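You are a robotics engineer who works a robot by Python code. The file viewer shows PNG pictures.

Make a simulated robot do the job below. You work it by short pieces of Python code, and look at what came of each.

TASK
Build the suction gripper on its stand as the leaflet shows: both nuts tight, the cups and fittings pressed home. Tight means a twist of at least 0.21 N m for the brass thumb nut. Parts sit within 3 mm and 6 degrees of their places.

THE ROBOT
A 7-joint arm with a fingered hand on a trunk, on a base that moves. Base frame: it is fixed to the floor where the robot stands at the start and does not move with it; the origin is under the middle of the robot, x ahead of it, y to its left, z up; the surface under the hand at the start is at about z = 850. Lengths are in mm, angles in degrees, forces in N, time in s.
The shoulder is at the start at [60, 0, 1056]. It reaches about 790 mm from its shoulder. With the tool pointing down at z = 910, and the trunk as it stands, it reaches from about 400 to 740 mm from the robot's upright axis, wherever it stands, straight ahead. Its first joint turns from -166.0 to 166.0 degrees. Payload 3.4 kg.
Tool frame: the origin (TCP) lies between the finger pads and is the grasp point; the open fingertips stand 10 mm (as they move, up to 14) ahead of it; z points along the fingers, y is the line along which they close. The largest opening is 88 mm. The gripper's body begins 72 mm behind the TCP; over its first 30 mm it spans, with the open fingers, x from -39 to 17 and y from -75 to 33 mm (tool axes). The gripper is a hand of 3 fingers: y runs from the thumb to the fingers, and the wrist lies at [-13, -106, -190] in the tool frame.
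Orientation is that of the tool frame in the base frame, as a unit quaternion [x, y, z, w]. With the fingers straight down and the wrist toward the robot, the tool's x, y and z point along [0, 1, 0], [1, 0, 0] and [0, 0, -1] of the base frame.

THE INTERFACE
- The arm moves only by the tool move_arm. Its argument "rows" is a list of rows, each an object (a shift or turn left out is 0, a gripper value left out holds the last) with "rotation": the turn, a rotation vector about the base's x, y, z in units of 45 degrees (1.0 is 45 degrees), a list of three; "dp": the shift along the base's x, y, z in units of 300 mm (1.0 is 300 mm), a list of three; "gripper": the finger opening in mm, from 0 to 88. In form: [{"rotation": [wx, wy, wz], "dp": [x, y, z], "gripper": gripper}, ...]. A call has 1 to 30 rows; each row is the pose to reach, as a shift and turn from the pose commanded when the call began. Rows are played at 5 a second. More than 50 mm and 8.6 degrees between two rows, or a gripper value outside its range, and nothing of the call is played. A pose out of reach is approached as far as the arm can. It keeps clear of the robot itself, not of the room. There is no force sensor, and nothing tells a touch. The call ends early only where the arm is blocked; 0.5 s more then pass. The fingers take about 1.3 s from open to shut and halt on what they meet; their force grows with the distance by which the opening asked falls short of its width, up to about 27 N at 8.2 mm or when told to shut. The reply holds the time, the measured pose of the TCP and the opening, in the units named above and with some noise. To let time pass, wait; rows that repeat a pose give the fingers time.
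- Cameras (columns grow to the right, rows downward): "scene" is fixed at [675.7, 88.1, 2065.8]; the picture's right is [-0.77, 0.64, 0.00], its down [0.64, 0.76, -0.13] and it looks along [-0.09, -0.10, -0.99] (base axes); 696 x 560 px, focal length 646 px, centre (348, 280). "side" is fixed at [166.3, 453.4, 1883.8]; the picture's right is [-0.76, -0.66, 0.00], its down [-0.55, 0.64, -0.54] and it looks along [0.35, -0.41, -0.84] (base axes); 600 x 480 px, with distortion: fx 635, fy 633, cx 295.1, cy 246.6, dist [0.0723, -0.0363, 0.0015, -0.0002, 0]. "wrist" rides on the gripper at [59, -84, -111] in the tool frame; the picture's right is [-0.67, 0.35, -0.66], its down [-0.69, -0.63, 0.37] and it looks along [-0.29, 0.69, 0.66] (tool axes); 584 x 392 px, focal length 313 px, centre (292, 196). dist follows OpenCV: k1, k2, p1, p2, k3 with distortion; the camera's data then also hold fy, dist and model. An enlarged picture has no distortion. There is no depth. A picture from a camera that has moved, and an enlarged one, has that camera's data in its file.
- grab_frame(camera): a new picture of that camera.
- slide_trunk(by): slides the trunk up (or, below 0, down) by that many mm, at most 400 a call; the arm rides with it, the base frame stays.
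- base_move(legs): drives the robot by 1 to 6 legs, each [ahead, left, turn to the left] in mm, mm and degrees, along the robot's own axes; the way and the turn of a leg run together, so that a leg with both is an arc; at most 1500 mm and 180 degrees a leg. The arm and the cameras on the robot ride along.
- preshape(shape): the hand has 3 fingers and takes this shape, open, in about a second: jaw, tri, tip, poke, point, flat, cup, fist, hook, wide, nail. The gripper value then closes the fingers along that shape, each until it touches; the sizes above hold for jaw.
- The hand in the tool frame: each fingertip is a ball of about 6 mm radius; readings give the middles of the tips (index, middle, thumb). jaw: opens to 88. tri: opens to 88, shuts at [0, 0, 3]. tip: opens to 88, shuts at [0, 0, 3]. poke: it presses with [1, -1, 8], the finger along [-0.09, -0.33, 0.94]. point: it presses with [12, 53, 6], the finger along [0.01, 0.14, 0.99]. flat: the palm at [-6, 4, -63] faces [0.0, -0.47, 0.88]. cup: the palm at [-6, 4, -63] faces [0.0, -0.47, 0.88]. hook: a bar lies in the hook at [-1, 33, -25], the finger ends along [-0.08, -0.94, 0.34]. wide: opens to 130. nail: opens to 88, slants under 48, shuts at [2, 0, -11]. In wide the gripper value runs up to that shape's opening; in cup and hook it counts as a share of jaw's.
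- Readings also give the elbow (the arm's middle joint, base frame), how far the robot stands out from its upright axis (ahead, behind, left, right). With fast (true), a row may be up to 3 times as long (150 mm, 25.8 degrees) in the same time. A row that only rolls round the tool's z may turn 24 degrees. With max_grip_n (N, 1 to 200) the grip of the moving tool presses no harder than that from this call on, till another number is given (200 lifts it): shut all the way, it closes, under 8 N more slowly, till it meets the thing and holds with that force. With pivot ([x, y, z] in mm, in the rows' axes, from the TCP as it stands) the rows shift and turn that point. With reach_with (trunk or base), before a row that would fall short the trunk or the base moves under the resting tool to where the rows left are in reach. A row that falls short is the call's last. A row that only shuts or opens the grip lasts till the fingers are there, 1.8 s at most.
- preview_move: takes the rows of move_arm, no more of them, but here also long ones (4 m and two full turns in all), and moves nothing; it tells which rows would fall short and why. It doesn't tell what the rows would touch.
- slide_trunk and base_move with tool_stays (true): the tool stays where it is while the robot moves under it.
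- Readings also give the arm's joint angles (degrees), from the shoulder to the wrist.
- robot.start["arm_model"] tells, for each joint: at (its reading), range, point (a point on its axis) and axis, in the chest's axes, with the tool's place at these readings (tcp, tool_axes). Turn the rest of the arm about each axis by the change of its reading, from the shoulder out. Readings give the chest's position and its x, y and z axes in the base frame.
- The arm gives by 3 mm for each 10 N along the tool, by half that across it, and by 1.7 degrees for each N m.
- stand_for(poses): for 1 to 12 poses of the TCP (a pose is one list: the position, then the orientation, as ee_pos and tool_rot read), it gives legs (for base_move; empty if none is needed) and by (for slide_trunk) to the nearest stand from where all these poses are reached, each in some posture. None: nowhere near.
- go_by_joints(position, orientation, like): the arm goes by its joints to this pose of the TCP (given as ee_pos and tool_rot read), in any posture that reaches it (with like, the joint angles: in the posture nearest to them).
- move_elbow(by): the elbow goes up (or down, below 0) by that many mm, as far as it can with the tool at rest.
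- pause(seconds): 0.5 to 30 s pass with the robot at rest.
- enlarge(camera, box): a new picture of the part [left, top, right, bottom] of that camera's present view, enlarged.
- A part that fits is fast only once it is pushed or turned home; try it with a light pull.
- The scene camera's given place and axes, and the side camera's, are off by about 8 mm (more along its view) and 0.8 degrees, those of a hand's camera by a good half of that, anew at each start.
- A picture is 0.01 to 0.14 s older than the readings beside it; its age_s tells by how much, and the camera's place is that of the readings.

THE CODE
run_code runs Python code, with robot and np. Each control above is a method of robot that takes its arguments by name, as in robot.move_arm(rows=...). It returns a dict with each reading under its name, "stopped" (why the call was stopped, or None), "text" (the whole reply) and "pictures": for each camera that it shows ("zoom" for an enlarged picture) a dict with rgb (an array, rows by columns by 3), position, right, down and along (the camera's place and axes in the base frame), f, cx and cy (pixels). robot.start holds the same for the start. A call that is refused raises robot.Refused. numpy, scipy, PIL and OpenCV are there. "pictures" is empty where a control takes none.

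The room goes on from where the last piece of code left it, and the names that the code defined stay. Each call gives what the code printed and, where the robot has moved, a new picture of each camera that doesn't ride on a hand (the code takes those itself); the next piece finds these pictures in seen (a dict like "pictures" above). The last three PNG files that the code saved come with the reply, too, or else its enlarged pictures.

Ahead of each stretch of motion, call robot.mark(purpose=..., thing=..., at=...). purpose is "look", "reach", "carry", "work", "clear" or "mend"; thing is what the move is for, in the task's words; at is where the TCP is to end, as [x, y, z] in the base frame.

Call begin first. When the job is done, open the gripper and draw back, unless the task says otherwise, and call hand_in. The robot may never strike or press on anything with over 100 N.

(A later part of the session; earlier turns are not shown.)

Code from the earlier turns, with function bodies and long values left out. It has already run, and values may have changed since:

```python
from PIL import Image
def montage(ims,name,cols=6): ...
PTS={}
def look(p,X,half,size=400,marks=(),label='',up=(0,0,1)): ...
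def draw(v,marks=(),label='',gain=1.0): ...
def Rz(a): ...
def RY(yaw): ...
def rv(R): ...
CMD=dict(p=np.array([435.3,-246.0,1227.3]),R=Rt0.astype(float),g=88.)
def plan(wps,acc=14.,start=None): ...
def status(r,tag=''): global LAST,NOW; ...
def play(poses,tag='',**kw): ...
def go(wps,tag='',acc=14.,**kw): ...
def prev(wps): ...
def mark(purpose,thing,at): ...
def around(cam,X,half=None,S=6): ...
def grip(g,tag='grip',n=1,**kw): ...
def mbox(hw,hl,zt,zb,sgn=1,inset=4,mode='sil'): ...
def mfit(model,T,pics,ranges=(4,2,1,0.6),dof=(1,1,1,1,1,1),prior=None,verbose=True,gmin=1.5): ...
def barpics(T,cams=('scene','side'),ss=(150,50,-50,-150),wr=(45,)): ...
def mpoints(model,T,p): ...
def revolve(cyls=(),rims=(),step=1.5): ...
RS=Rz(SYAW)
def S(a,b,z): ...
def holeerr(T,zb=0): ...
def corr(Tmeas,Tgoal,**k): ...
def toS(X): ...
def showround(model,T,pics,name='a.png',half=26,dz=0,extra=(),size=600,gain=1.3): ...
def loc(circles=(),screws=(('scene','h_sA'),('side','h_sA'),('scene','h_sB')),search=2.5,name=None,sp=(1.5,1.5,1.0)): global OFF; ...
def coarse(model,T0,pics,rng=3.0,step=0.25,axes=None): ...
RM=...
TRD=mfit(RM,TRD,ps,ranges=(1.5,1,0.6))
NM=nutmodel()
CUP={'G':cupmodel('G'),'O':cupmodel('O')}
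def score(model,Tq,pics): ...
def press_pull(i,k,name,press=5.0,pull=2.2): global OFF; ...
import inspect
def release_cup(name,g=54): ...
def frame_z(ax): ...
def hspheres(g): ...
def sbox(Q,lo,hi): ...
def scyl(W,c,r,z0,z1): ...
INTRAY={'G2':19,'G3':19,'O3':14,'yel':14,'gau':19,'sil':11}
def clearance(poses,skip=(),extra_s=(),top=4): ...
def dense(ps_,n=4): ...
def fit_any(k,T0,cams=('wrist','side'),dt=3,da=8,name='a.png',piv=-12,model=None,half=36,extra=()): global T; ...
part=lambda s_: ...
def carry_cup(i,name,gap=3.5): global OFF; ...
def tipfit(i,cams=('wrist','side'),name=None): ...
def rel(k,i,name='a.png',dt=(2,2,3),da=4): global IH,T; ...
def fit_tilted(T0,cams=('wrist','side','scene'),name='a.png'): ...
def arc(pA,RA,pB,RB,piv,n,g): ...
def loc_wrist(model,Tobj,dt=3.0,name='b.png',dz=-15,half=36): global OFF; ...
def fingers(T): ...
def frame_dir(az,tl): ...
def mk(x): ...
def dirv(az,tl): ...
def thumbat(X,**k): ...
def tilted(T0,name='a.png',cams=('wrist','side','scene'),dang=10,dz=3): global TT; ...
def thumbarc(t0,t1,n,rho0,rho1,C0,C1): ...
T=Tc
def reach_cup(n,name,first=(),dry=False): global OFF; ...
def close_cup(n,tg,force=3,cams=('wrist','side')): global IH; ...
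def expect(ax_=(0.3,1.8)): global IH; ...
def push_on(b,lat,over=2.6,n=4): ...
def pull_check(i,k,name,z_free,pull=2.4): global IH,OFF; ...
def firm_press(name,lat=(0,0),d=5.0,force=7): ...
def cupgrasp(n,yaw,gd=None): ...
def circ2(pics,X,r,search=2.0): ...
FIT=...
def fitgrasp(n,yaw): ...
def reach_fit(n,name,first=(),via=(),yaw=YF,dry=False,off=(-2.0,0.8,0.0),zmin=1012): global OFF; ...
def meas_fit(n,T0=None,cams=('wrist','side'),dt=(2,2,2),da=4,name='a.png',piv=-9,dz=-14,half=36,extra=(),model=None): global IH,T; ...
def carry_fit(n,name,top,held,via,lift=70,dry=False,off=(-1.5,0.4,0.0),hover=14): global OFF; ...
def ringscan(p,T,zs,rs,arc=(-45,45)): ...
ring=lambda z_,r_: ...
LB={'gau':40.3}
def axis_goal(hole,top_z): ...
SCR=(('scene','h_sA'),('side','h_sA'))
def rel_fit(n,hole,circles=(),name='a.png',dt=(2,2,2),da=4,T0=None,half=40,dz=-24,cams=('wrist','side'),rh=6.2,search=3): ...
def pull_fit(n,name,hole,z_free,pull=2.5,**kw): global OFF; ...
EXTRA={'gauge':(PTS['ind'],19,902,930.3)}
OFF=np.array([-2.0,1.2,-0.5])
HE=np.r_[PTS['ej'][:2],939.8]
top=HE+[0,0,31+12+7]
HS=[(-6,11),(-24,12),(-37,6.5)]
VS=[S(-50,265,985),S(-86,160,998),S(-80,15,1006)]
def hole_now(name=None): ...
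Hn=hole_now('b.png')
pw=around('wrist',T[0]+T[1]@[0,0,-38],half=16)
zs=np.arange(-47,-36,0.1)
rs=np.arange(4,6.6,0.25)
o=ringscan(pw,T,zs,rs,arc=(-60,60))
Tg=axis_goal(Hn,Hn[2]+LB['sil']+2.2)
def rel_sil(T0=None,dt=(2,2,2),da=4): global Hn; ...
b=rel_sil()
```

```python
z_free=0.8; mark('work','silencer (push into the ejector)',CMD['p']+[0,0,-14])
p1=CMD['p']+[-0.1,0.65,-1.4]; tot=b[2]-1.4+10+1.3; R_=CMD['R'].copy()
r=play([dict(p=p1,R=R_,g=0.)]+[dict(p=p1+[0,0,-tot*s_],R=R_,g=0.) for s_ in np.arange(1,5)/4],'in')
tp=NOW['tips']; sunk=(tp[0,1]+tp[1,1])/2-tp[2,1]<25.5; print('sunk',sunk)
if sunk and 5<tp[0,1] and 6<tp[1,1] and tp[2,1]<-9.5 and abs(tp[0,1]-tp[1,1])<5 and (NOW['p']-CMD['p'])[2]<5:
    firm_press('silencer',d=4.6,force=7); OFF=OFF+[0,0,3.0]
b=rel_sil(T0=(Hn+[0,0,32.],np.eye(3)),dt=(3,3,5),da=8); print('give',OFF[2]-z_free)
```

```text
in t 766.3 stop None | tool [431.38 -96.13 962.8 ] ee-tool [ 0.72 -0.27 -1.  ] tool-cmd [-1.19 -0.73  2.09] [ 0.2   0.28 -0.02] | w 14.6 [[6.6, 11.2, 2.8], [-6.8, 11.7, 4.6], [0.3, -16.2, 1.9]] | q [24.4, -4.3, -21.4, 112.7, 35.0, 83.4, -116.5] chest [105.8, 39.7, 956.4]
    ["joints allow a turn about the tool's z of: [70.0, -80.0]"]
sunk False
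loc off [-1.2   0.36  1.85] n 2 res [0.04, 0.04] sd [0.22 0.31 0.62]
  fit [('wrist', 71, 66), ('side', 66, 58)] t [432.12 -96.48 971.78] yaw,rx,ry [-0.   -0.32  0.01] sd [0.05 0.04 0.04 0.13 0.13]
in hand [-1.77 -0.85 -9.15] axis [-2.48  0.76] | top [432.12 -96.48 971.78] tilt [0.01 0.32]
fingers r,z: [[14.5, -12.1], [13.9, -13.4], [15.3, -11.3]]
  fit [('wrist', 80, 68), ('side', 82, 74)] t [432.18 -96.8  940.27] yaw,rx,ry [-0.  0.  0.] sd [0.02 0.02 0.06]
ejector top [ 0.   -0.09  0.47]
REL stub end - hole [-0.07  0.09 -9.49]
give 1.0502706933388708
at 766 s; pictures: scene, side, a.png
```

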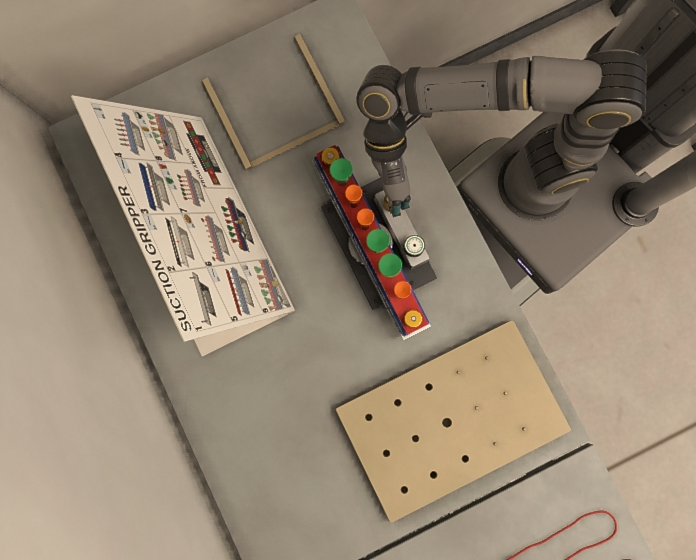

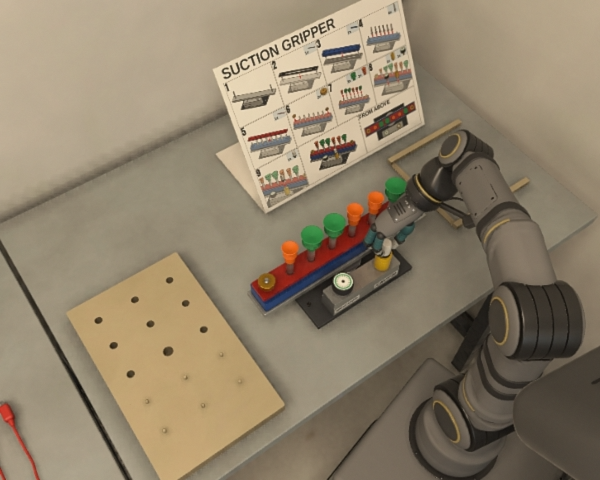

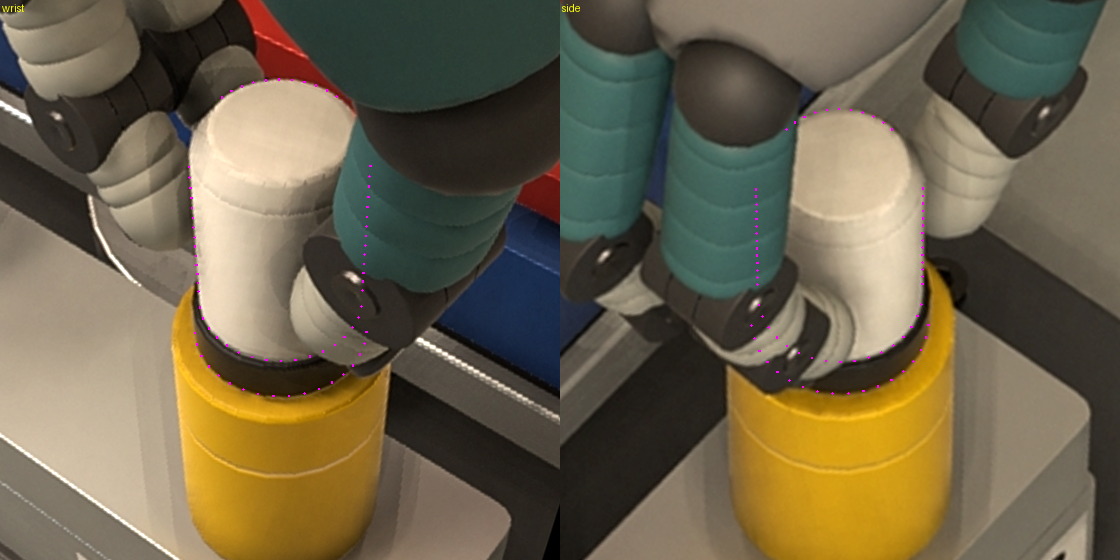

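```python
firm_press('silencer',d=5.4,force=13); OFF=OFF+[0,0,3.0]
b=rel_sil(T0=(Hn+[0,0,31.],np.eye(3)),dt=(2,2,3),da=5); print('give',OFF[2]-z_free)
```

```text
press t 766.9 stop None | tool [432.41 -96.96 960.28] ee-tool [-1.71 -0.14  1.22] tool-cmd [-0.16 -1.57  4.97] [0.12 0.08 0.04] | w 13.6 [[8.1, 9.0, 2.6], [-7.6, 10.2, 2.2], [1.7, -13.8, 2.8]] | q [24.3, -4.2, -21.4, 113.0, 35.1, 83.0, -116.8] chest [103.4, 40.3, 956.5]
    ["joints allow a turn about the tool's z of: [80.0, -80.0]"]
loc off [-0.92 -0.03  4.86] n 2 res [0.06, 0.06] sd [0.22 0.32 0.62]
  fit [('wrist', 72, 62), ('side', 69, 55)] t [432.54 -96.76 971.2 ] yaw,rx,ry [-0.   -0.3   0.26] sd [0.05 0.05 0.04 0.15 0.15]
in hand [ -1.97  -0.67 -10.96] axis [-2.92  0.88] | top [432.54 -96.76 971.2 ] tilt [0.26 0.3 ]
fingers r,z: [[13.6, -13.9], [12.7, -12.7], [13.2, -14.1]]
  fit [('wrist', 88, 82), ('side', 87, 80)] t [432.32 -97.01 940.09] yaw,rx,ry [-0.  0.  0.] sd [0.02 0.02 0.05]
ejector top [ 0.14 -0.31  0.29]
REL stub end - hole [ 0.04  0.03 -9.89]
give 4.057453893002799
at 767 s; pictures: scene, side, a.png
```

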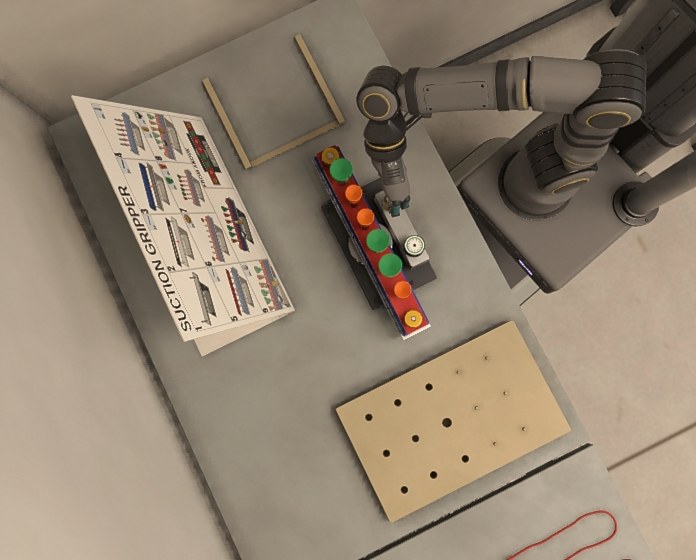

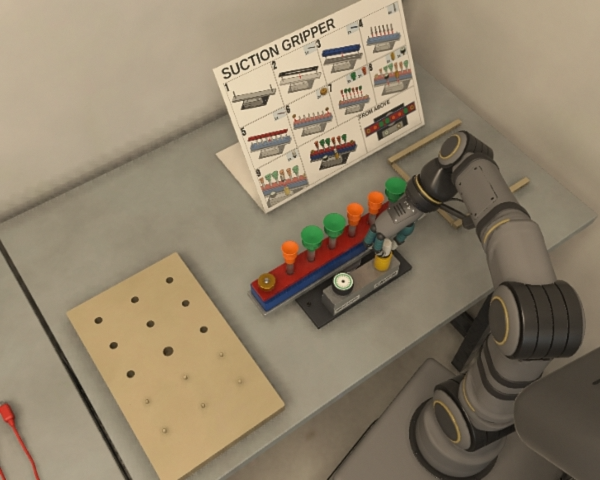

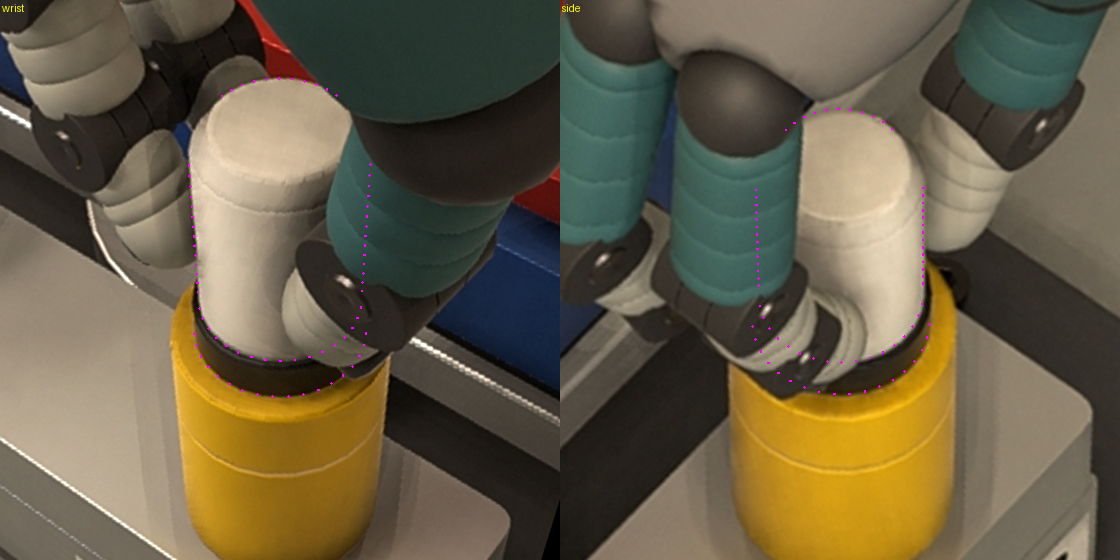

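```python
up=OFF[2]-z_free+3.3; z0=T[0][2]
mark('work','silencer (check with a light pull)',CMD['p']+[0,0,up])
r=go([dict(p=CMD['p']+[0,0,up],R=CMD['R'],g=0,v=3.0)],'pull'); OFF=np.r_[OFF[:2],z_free-2.0]
b=rel_sil(T0=T,dt=(2,2,4)); print('PULL %.0f N, rose %.2f'%((z_free-OFF[2])/0.3,T[0][2]-z0))
```

```text
pull t 767.8 stop None | tool [431.55 -96.36 963.48] ee-tool [ 0.05  0.56 -1.38] tool-cmd [-1.02 -0.97  0.82] [0.16 0.21 0.18] | w 12.7 [[8.1, 9.0, 2.6], [-7.6, 10.2, 2.2], [1.7, -13.8, 2.8]] | q [24.3, -4.4, -21.4, 112.7, 34.9, 83.5, -116.5] chest [104.9, 38.3, 955.6]
    ["joints allow a turn about the tool's z of: [70.0, -80.0]"]
loc off [-0.86 -0.08 -1.11] n 1 res [0.0] sd [0.64 1.24 1.86]
  fit [('wrist', 71, 65), ('side', 68, 58)] t [432.64 -96.84 971.13] yaw,rx,ry [ 0.   -0.23  0.4 ] sd [0.05 0.05 0.04 0.15 0.15]
in hand [-1.92 -0.7  -9.51] axis [-2.95  0.85] | top [432.64 -96.84 971.13] tilt [0.4  0.23]
fingers r,z: [[13.6, -12.5], [12.7, -11.2], [13.3, -12.7]]
  fit [('wrist', 85, 77), ('side', 87, 75)] t [432.36 -97.06 940.16] yaw,rx,ry [-0.  0.  0.] sd [0.02 0.02 0.05]
ejector top [ 0.18 -0.35  0.36]
REL stub end - hole [ -0.01   0.05 -10.02]
PULL 6 N, rose -0.07
at 768 s; pictures: scene, side, a.png
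```

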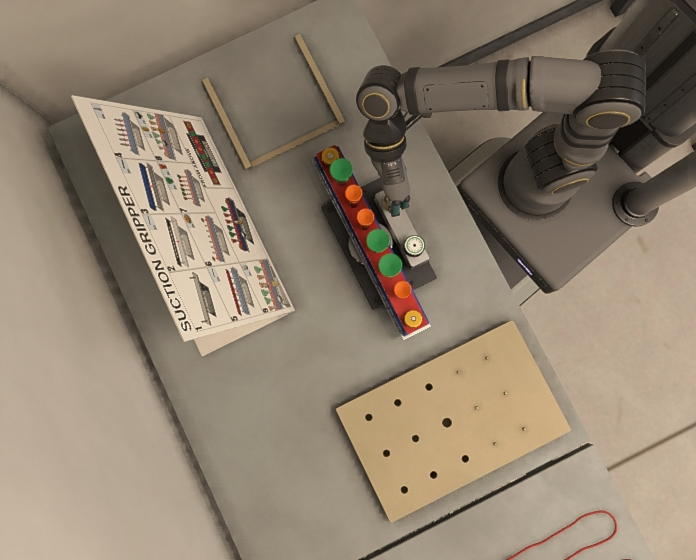

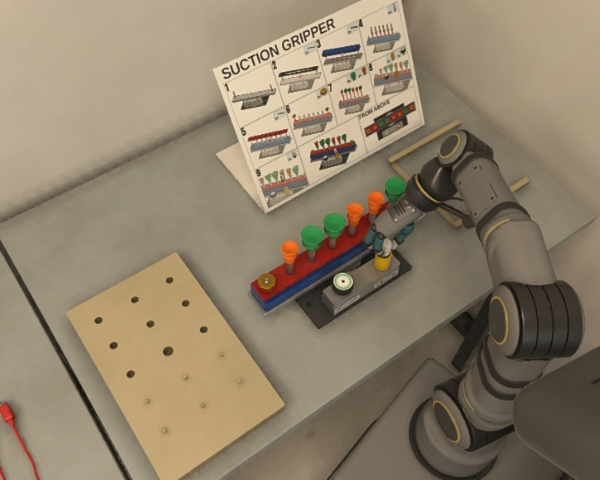

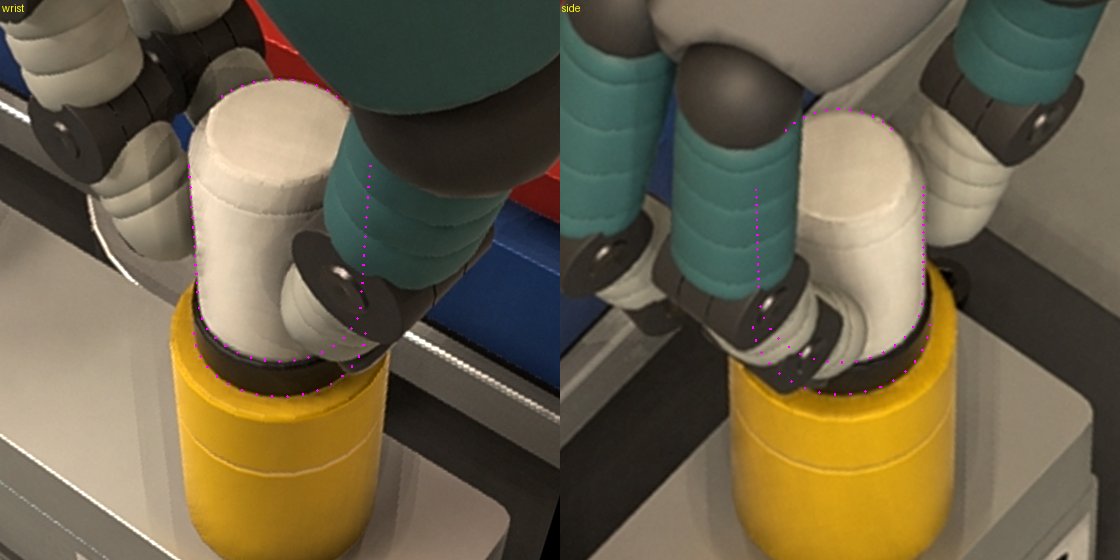

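```python
EXTRA['silencer']=(PTS['ej'],11,940,974); OFF=np.array([-1.0,0.0,0.3])
PEND=S(-165,-130,1070)
wps=[dict(p=CMD['p']+[-1,0,42],R=CMD['R'],g=44,v=22,r=16),dict(p=PEND,R=RY(50),g=60,v=36)]
g_keep=CMD['g']; CMD['g']=44; prev(wps); clearance(dense(plan(wps)),top=5); CMD['g']=g_keep
mark('clear','silencer',PEND); grip(44,'open')
r=go(wps,'draw back')
```

```text
9 rows; every row is in reach
clear: [((10.1, 'tt', 0), 'silencer'), ((19.2, 'mt', 0), 'bar'), ((19.4, 'tt', 0), 'ejector'), ((26.7, 'mP', 2), 'cup3'), ((31.0, 'mD', 6), 'cup4')]
open t 769.3 stop None | tool [431.09 -97.19 963.22] ee-tool [0.71 0.39 1.18] tool-cmd [-1.48 -1.8   0.55] [0.14 0.24 0.18] | w 42.6 [[8.5, 27.8, 2.8], [-7.2, 27.4, 3.8], [0.0, -28.5, 1.6]] | q [24.3, -4.4, -21.4, 112.6, 34.9, 83.5, -116.3] chest [104.8, 38.5, 955.8]
    ["joints allow a turn about the tool's z of: [70.0, -80.0]"]
draw back t 771.5 stop None | tool [ 311.09 -155.63 1070.44] ee-tool [ 1.21 -0.37 -0.04] tool-cmd [-3.02 -0.28  0.44] [0.45 0.16 0.39] | w 58.1 [[7.5, 36.1, 2.2], [-6.9, 36.2, 3.3], [-0.1, -36.8, 1.4]] | q [33.2, -11.6, -33.4, 98.2, 28.0, 107.3, -110.7] chest [104.6, 38.5, 955.8]
    ["joints allow a turn about the tool's z of: [60.0, -10.0]"]
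at 771 s; pictures: scene, side
```

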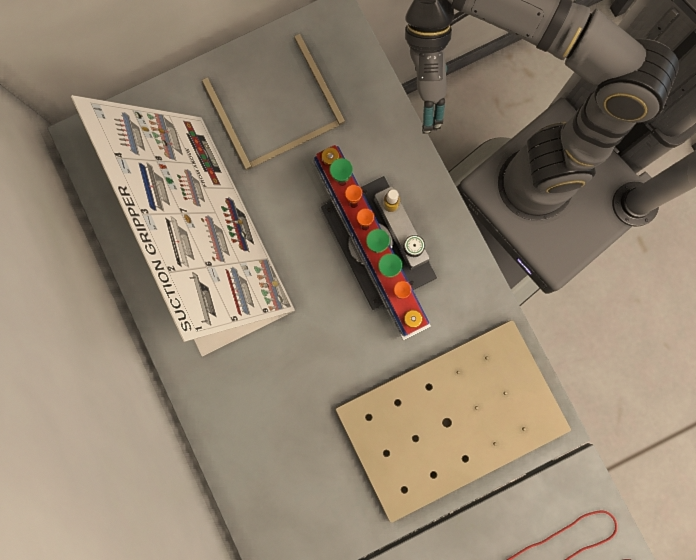

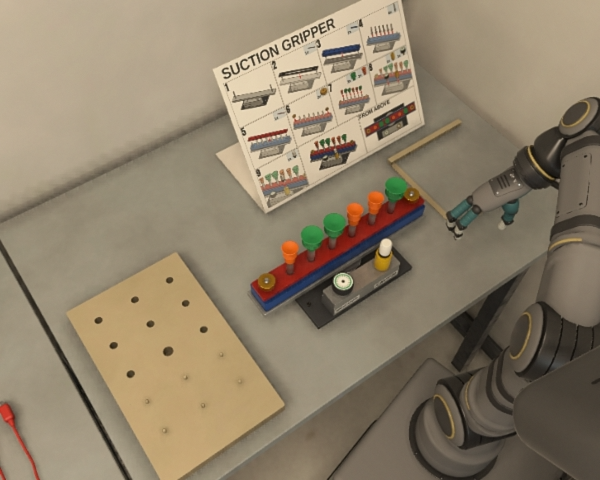

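```python
cols={1:'O',2:'G',3:'G',4:'O',5:'O',6:'G'}
for i_,k_ in cols.items():
    X=PTS['c%d'%i_]+[0.8,0,60.35-10.6+37.2]; pics=[around(c,X+[0,0,-18],half=34) for c in ('side','scene')]
    m=revolve(rims=[(0.15,18.9 if k_=='G' else 13.9,'all')]); T0=coarse(m,(X,np.eye(3)),pics,rng=2.5)
    T1=mfit(m,T0,pics,ranges=(1,0.6,0.5),dof=(1,1,1,0,0,0),gmin=0.3,verbose=False)
    T2=mfit(CUP[k_],T1,pics[:1],ranges=(0.6,0.5),dof=(1,1,1,1,1,0),gmin=0.3,verbose=False,prior=lambda t,R:(t-T1[0])/0.1)
    s_=toS(T1[0]); print('cup',i_,k_,'a %.2f b-err %.2f z %.2f'%(s_[0],s_[1]-(157.5-45*i_),s_[2]),'tilt',np.round(np.degrees(T2[1][:2,2]),1))
for n,X in (('gau',np.r_[PTS['ind'][:2],930.1]),('sil',np.r_[PTS['ej'][:2],970.8]),('yel',np.r_[PTS['ej'][:2],939.8])):
    pics=[around(c,X+[0,0,-14],half=34) for c in ('side','scene')]
    m=FIT[n] if n!='yel' else revolve(cyls=[(-34,-2,13.95)],rims=[(-0.3,13.9,(-85,85)),(-38,13.9,(-70,70))])
    T1=mfit(m,(X,np.eye(3)),pics,ranges=(1,0.6,0.5),dof=(1,1,1,1,1,0),gmin=0.3,verbose=False); print(n,T1[0]-X,'tilt',np.round(np.degrees(T1[1][:2,2]),1))
z1=robot.enlarge(camera='side',box=[235,160,445,328])['pictures']['zoom']
z2=robot.enlarge(camera='scene',box=[255,135,510,340])['pictures']['zoom']
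z3=robot.enlarge(camera='side',box=[296,120,372,181])['pictures']['zoom']
z4=robot.enlarge(camera='side',box=[355,90,425,146])['pictures']['zoom']
montage([Image.fromarray(z['rgb']).resize((750,600)) for z in (z1,z2,z3,z4)],'a.png',2)
ims=[]
for n in ('tL','tR'):
    for c in ('side','scene'):
        X=PTS[n]+[0,0,-14]; ims.append(draw(look(around(c,X,half=48),X,48,520),[('circ',PTS[n],4.0)],n+' '+c,1.3))
montage(ims,'b.png',2)
Image.fromarray(robot.grab_frame(camera='wrist')['pictures']['wrist']['rgb']).resize((1168,784)).save('c.png')
```

```text
cup 1 O a 0.19 b-err -0.36 z 1015.91 tilt [-0.2  0.3]
cup 2 G a 0.03 b-err 0.14 z 1015.98 tilt [-0.1  0.2]
cup 3 G a -0.56 b-err -0.34 z 1015.79 tilt [-0.   0.2]
cup 4 O a 0.27 b-err 0.39 z 1015.90 tilt [-0.1  0.3]
cup 5 O a -0.47 b-err 0.40 z 1015.79 tilt [-0.1  0.3]
cup 6 G a 0.07 b-err 0.26 z 1015.84 tilt [-0.   0.2]
gau [ 0.02 -0.07  0.35] tilt [-0.  0.]
sil [ 0.1  -0.01  0.62] tilt [0.1 0.1]
yel [0.04 0.13 0.27] tilt [0.1 0.4]
at 771 s; pictures: a.png, b.png, c.png
```

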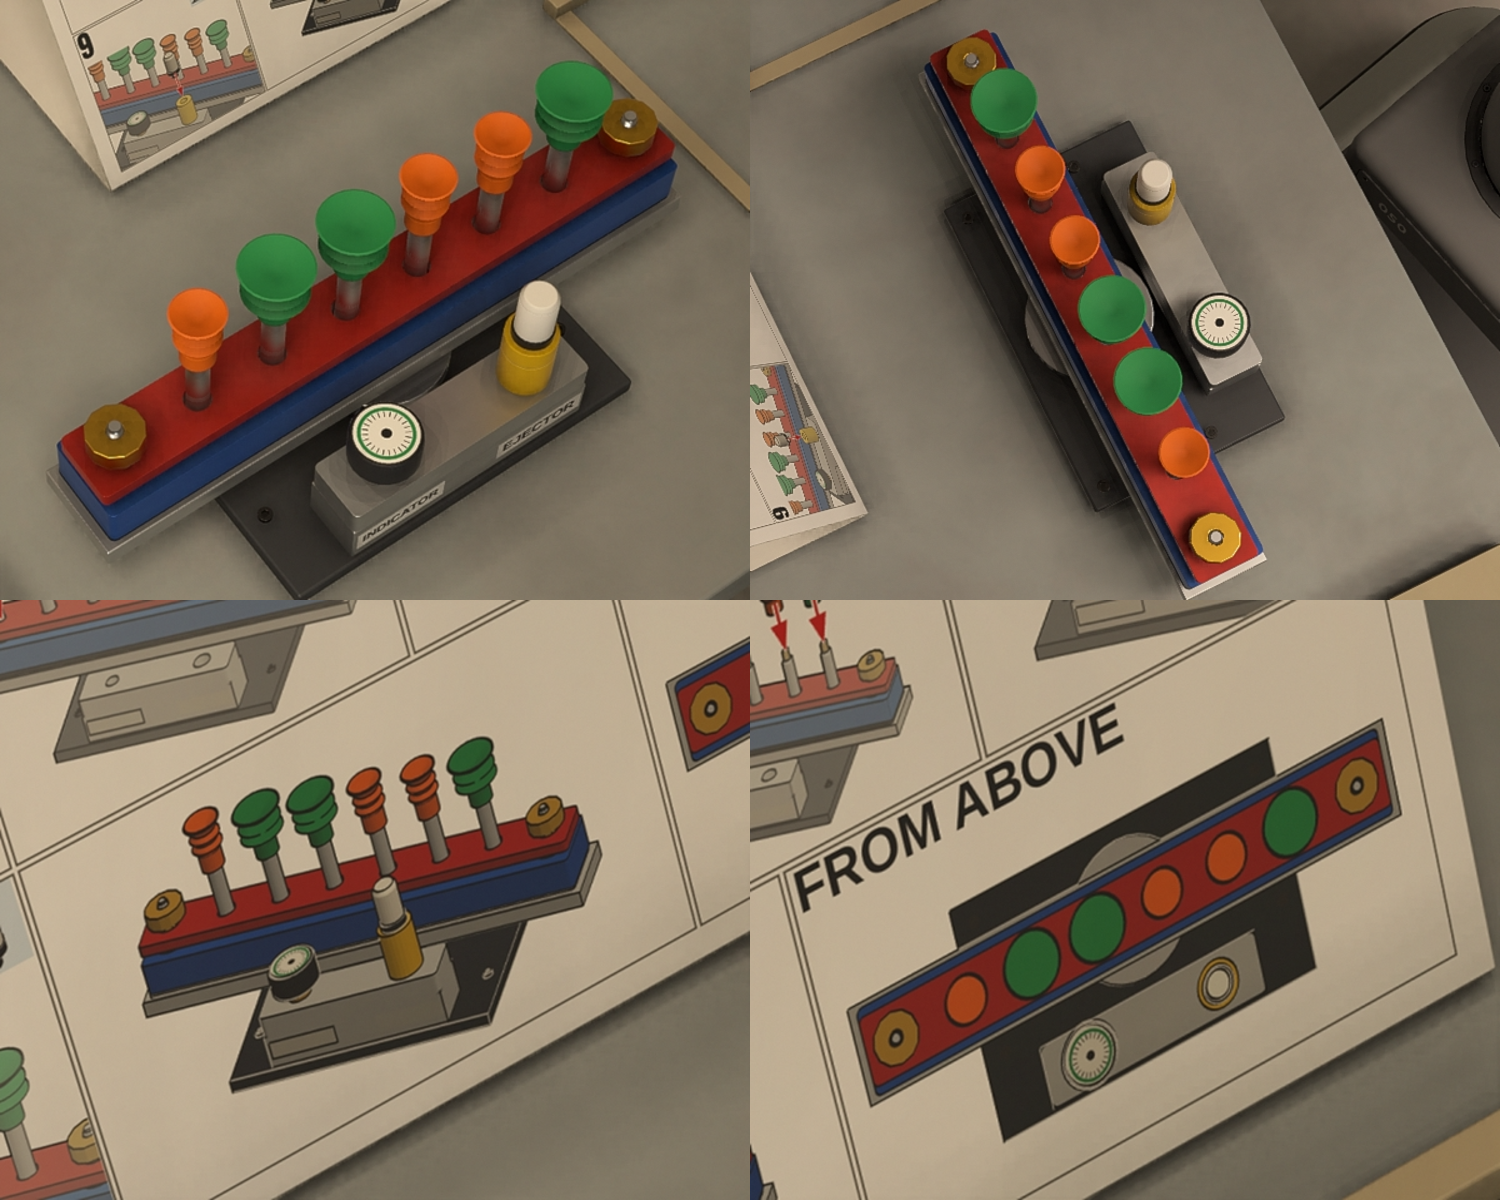

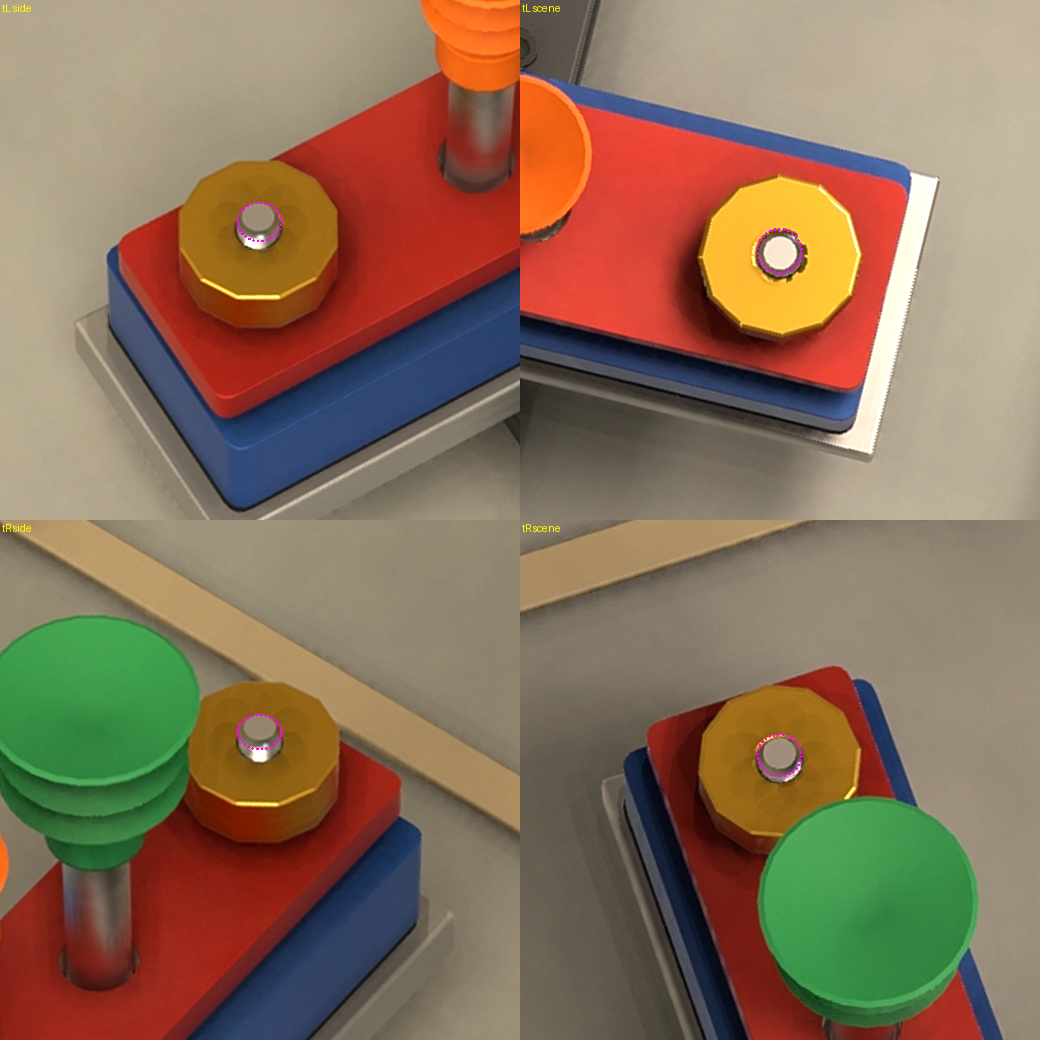

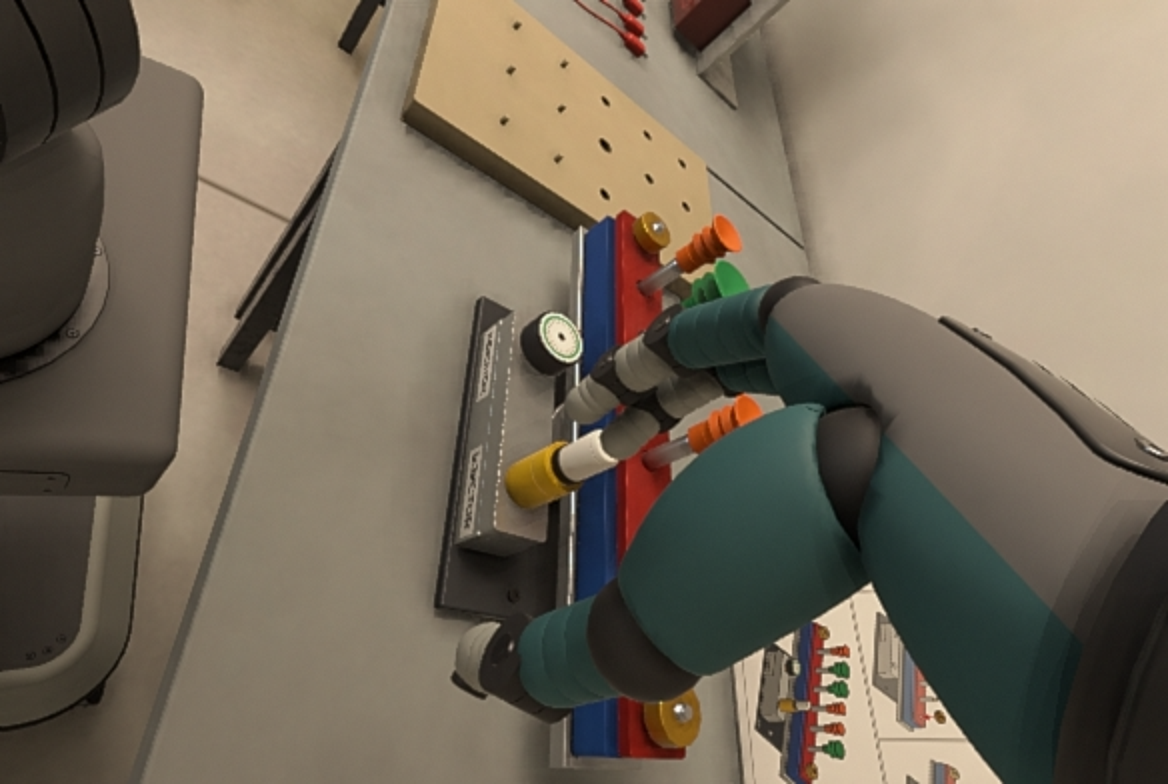

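```python
for n in ('tL','tR'):
    X=np.r_[PTS[n][:2],957.1]; pics=[around(c,X,half=26) for c in ('side','scene')]
    best=max(((score(NM,(X,Rz(y_)),pics),y_) for y_ in np.arange(0,30,1.0)))
    T1=mfit(NM,(X,Rz(best[1])),pics,ranges=(1,0.8,0.5),dof=(1,1,1,1,1,1),gmin=0.3,verbose=False)
    print(n,'top',T1[0],'off',T1[0]-X,'tilt',np.round(np.degrees(T1[1][:2,2]),2),'yaw',np.round(np.degrees(np.arctan2(T1[1][1,0],T1[1][0,0]))%30,1))
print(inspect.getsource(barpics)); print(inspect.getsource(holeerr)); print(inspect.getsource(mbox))
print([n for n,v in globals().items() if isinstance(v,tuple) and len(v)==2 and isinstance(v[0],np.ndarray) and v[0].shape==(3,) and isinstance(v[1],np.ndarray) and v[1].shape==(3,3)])
for n,v in list(globals().items()):
    if isinstance(v,tuple) and len(v)==2 and isinstance(v[0],np.ndarray) and v[0].shape==(3,) and isinstance(v[1],np.ndarray) and v[1].shape==(3,3): print(n,np.round(toS(v[0]),1),np.round(np.degrees(np.arctan2(v[1][1,0],v[1][0,0])),1))
```

```text
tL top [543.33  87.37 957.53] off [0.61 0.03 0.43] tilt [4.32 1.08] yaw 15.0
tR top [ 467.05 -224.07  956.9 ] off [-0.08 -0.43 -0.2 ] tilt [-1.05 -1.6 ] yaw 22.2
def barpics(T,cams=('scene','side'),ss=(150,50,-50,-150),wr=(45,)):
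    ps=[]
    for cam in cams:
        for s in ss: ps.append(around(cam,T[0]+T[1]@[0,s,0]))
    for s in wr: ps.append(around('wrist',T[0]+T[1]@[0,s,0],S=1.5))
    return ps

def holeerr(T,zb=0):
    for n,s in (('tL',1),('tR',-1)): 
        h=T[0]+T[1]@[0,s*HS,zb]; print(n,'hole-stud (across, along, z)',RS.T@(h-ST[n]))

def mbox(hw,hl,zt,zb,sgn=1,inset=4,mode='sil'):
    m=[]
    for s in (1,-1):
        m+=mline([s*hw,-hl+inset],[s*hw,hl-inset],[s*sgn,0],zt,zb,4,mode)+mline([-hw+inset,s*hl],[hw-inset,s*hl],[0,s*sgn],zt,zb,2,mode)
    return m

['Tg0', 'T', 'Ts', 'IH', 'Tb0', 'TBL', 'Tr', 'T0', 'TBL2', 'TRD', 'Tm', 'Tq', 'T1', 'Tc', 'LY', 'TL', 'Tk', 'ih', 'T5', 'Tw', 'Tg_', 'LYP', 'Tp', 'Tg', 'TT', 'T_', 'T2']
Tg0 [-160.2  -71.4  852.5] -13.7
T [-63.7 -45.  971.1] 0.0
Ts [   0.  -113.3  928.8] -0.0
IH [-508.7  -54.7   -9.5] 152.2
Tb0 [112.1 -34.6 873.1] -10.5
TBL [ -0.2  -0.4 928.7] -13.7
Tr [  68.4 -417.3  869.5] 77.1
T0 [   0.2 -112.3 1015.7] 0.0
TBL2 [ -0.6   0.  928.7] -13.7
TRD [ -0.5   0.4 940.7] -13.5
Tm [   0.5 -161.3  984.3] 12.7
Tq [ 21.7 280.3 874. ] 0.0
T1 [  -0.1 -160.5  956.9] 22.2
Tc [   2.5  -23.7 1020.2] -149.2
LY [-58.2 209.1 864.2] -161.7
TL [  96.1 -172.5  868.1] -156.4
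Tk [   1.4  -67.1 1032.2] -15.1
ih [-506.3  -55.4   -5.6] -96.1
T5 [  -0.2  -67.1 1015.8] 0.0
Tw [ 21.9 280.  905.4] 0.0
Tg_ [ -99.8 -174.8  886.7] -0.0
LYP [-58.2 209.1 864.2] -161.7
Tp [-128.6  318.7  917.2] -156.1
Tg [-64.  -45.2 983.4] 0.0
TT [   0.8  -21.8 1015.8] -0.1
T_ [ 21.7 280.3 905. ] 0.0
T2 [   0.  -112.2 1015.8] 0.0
at 771 s; pictures: 2394_zoom.png, 2395_zoom.png, 2396_zoom.png
```

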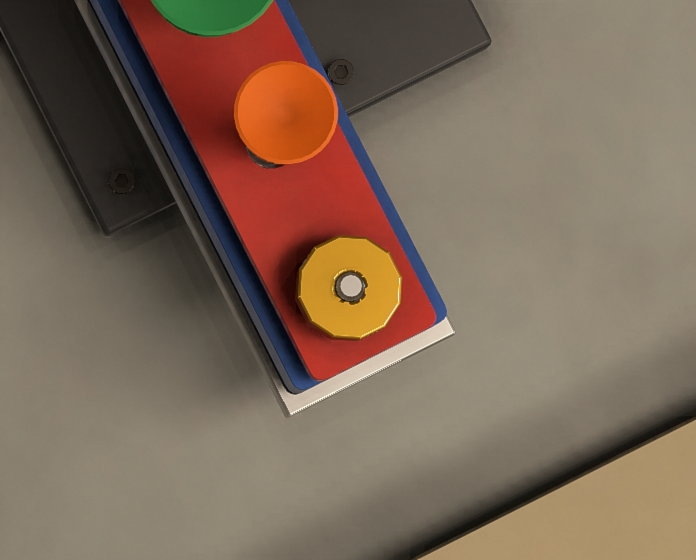

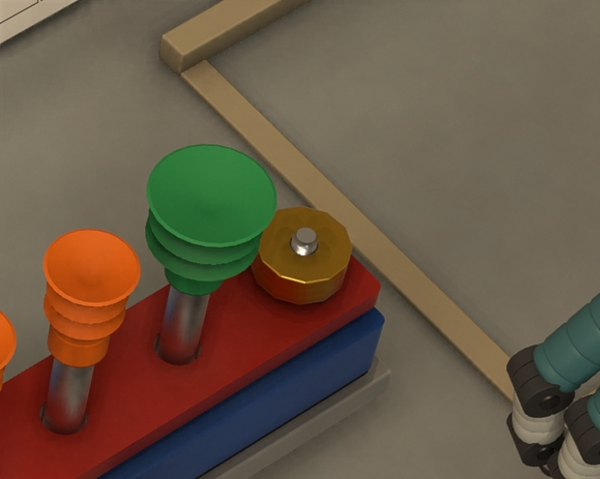

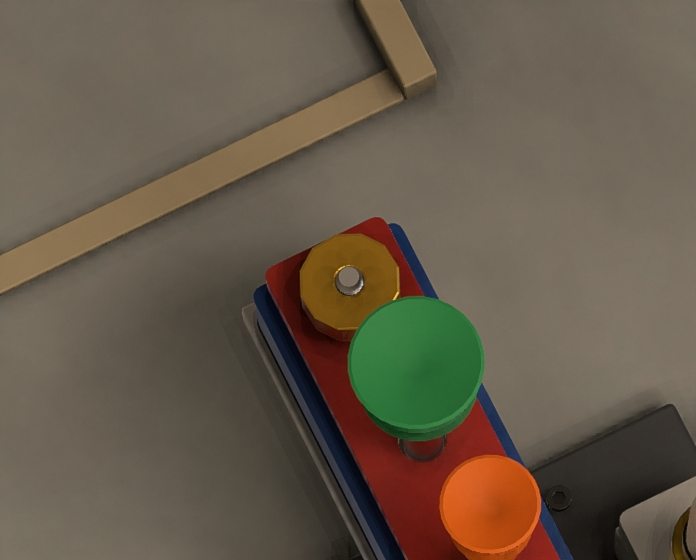

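```python
ims=[]
for n in ('tL','tR'):
    X=np.r_[PTS[n][:2],957.1]; pics=[around(c,X,half=26) for c in ('side','scene')]
    best=max(((score(NM,(X,Rz(y_)),pics[:1]),y_) for y_ in np.arange(0,30,0.5)))
    Ta=mfit(NM,(X,Rz(best[1])),pics[:1],ranges=(0.7,0.5),dof=(1,1,1,1,1,1),gmin=0.3,prior=lambda t,R:(t-X)/np.array([0.3,0.3,1]))
    print(n,'side only: off',Ta[0]-X,'tilt',np.round(np.degrees(Ta[1][:2,2]),2))
    Tb=mfit(NM,(X,Rz(best[1])),pics,ranges=(0.7,0.5),dof=(1,1,1,0,0,1),gmin=0.3); print(n,'level: off',Tb[0]-X)
    for p in pics:
        v=look(p,X+[0,0,-5],22,480); P,_=mpoints(NM,Tb,p); ims.append(draw(v,[('pts',Tb[0]+P@Tb[1].T)],n+' '+p['cam'],1.2))
montage(ims,'a.png',4)
ps_=barpics(TRD,wr=()); Tr_=mfit(RM,TRD,ps_,ranges=(2,1.2,0.8,0.6)); print('red bar',np.round(toS(Tr_[0]),2),'turn',np.round(rv(Tr_[1]@RS.T),2))
```

```text
fit [('side', 67, 57)] t [542.75  87.53 958.23] yaw,rx,ry [16.04  1.47  0.86] sd [0.13 0.23 0.45 0.53 0.55 0.74]
tL side only: off [0.02 0.18 1.13] tilt [ 1.23 -1.18]
  fit [('side', 64, 55), ('scene', 69, 54)] t [543.03  87.22 957.17] yaw,rx,ry [15.83  0.    0.  ] sd [0.02 0.02 0.07 0.48]
tL level: off [ 0.3  -0.12  0.07]
  fit [('side', 60, 54)] t [ 466.97 -223.69  957.33] yaw,rx,ry [23.05  0.9  -1.11] sd [0.05 0.28 0.35 0.36 0.52 0.68]
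tR side only: off [-0.16 -0.06  0.23] tilt [-0.67 -1.26]
  fit [('side', 59, 50), ('scene', 62, 55)] t [ 467.17 -223.97  956.82] yaw,rx,ry [22.17  0.    0.  ] sd [0.02 0.04 0.07 0.49]
tR level: off [ 0.04 -0.33 -0.28]
  fit [('scene', 100, 86), ('scene', 109, 101), ('scene', 135, 123), ('scene', 105, 97), ('side', 108, 99), ('side', 160, 145), ('side', 165, 149), ('side', 101, 97)] t [505.2  -68.03 940.6 ] yaw,rx,ry [-13.61   0.02   0.24] sd [0.01 0.01 0.02 0.01 0.08 0.  ]
red bar [ -0.09   0.17 940.6 ] turn [0.08 0.23 0.12]
at 771 s; pictures: a.png
```

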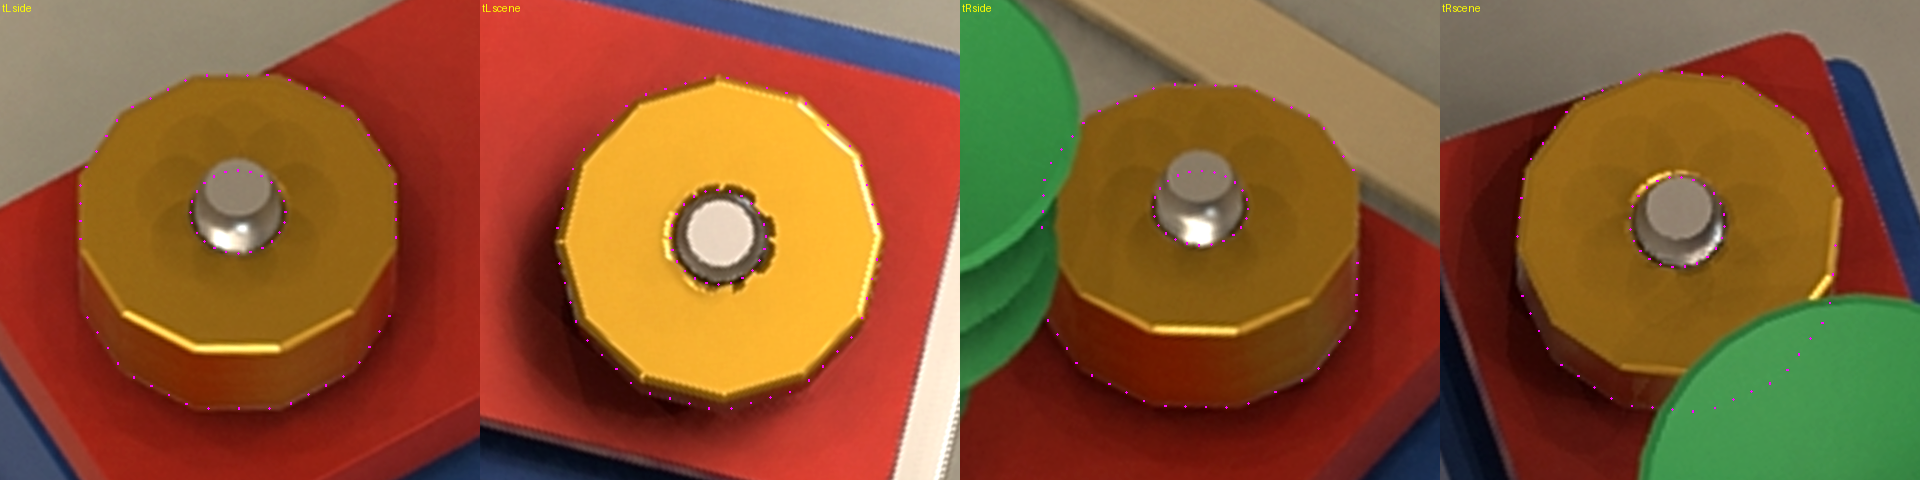

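Request:
hand_in()

```text
Handed in.
```

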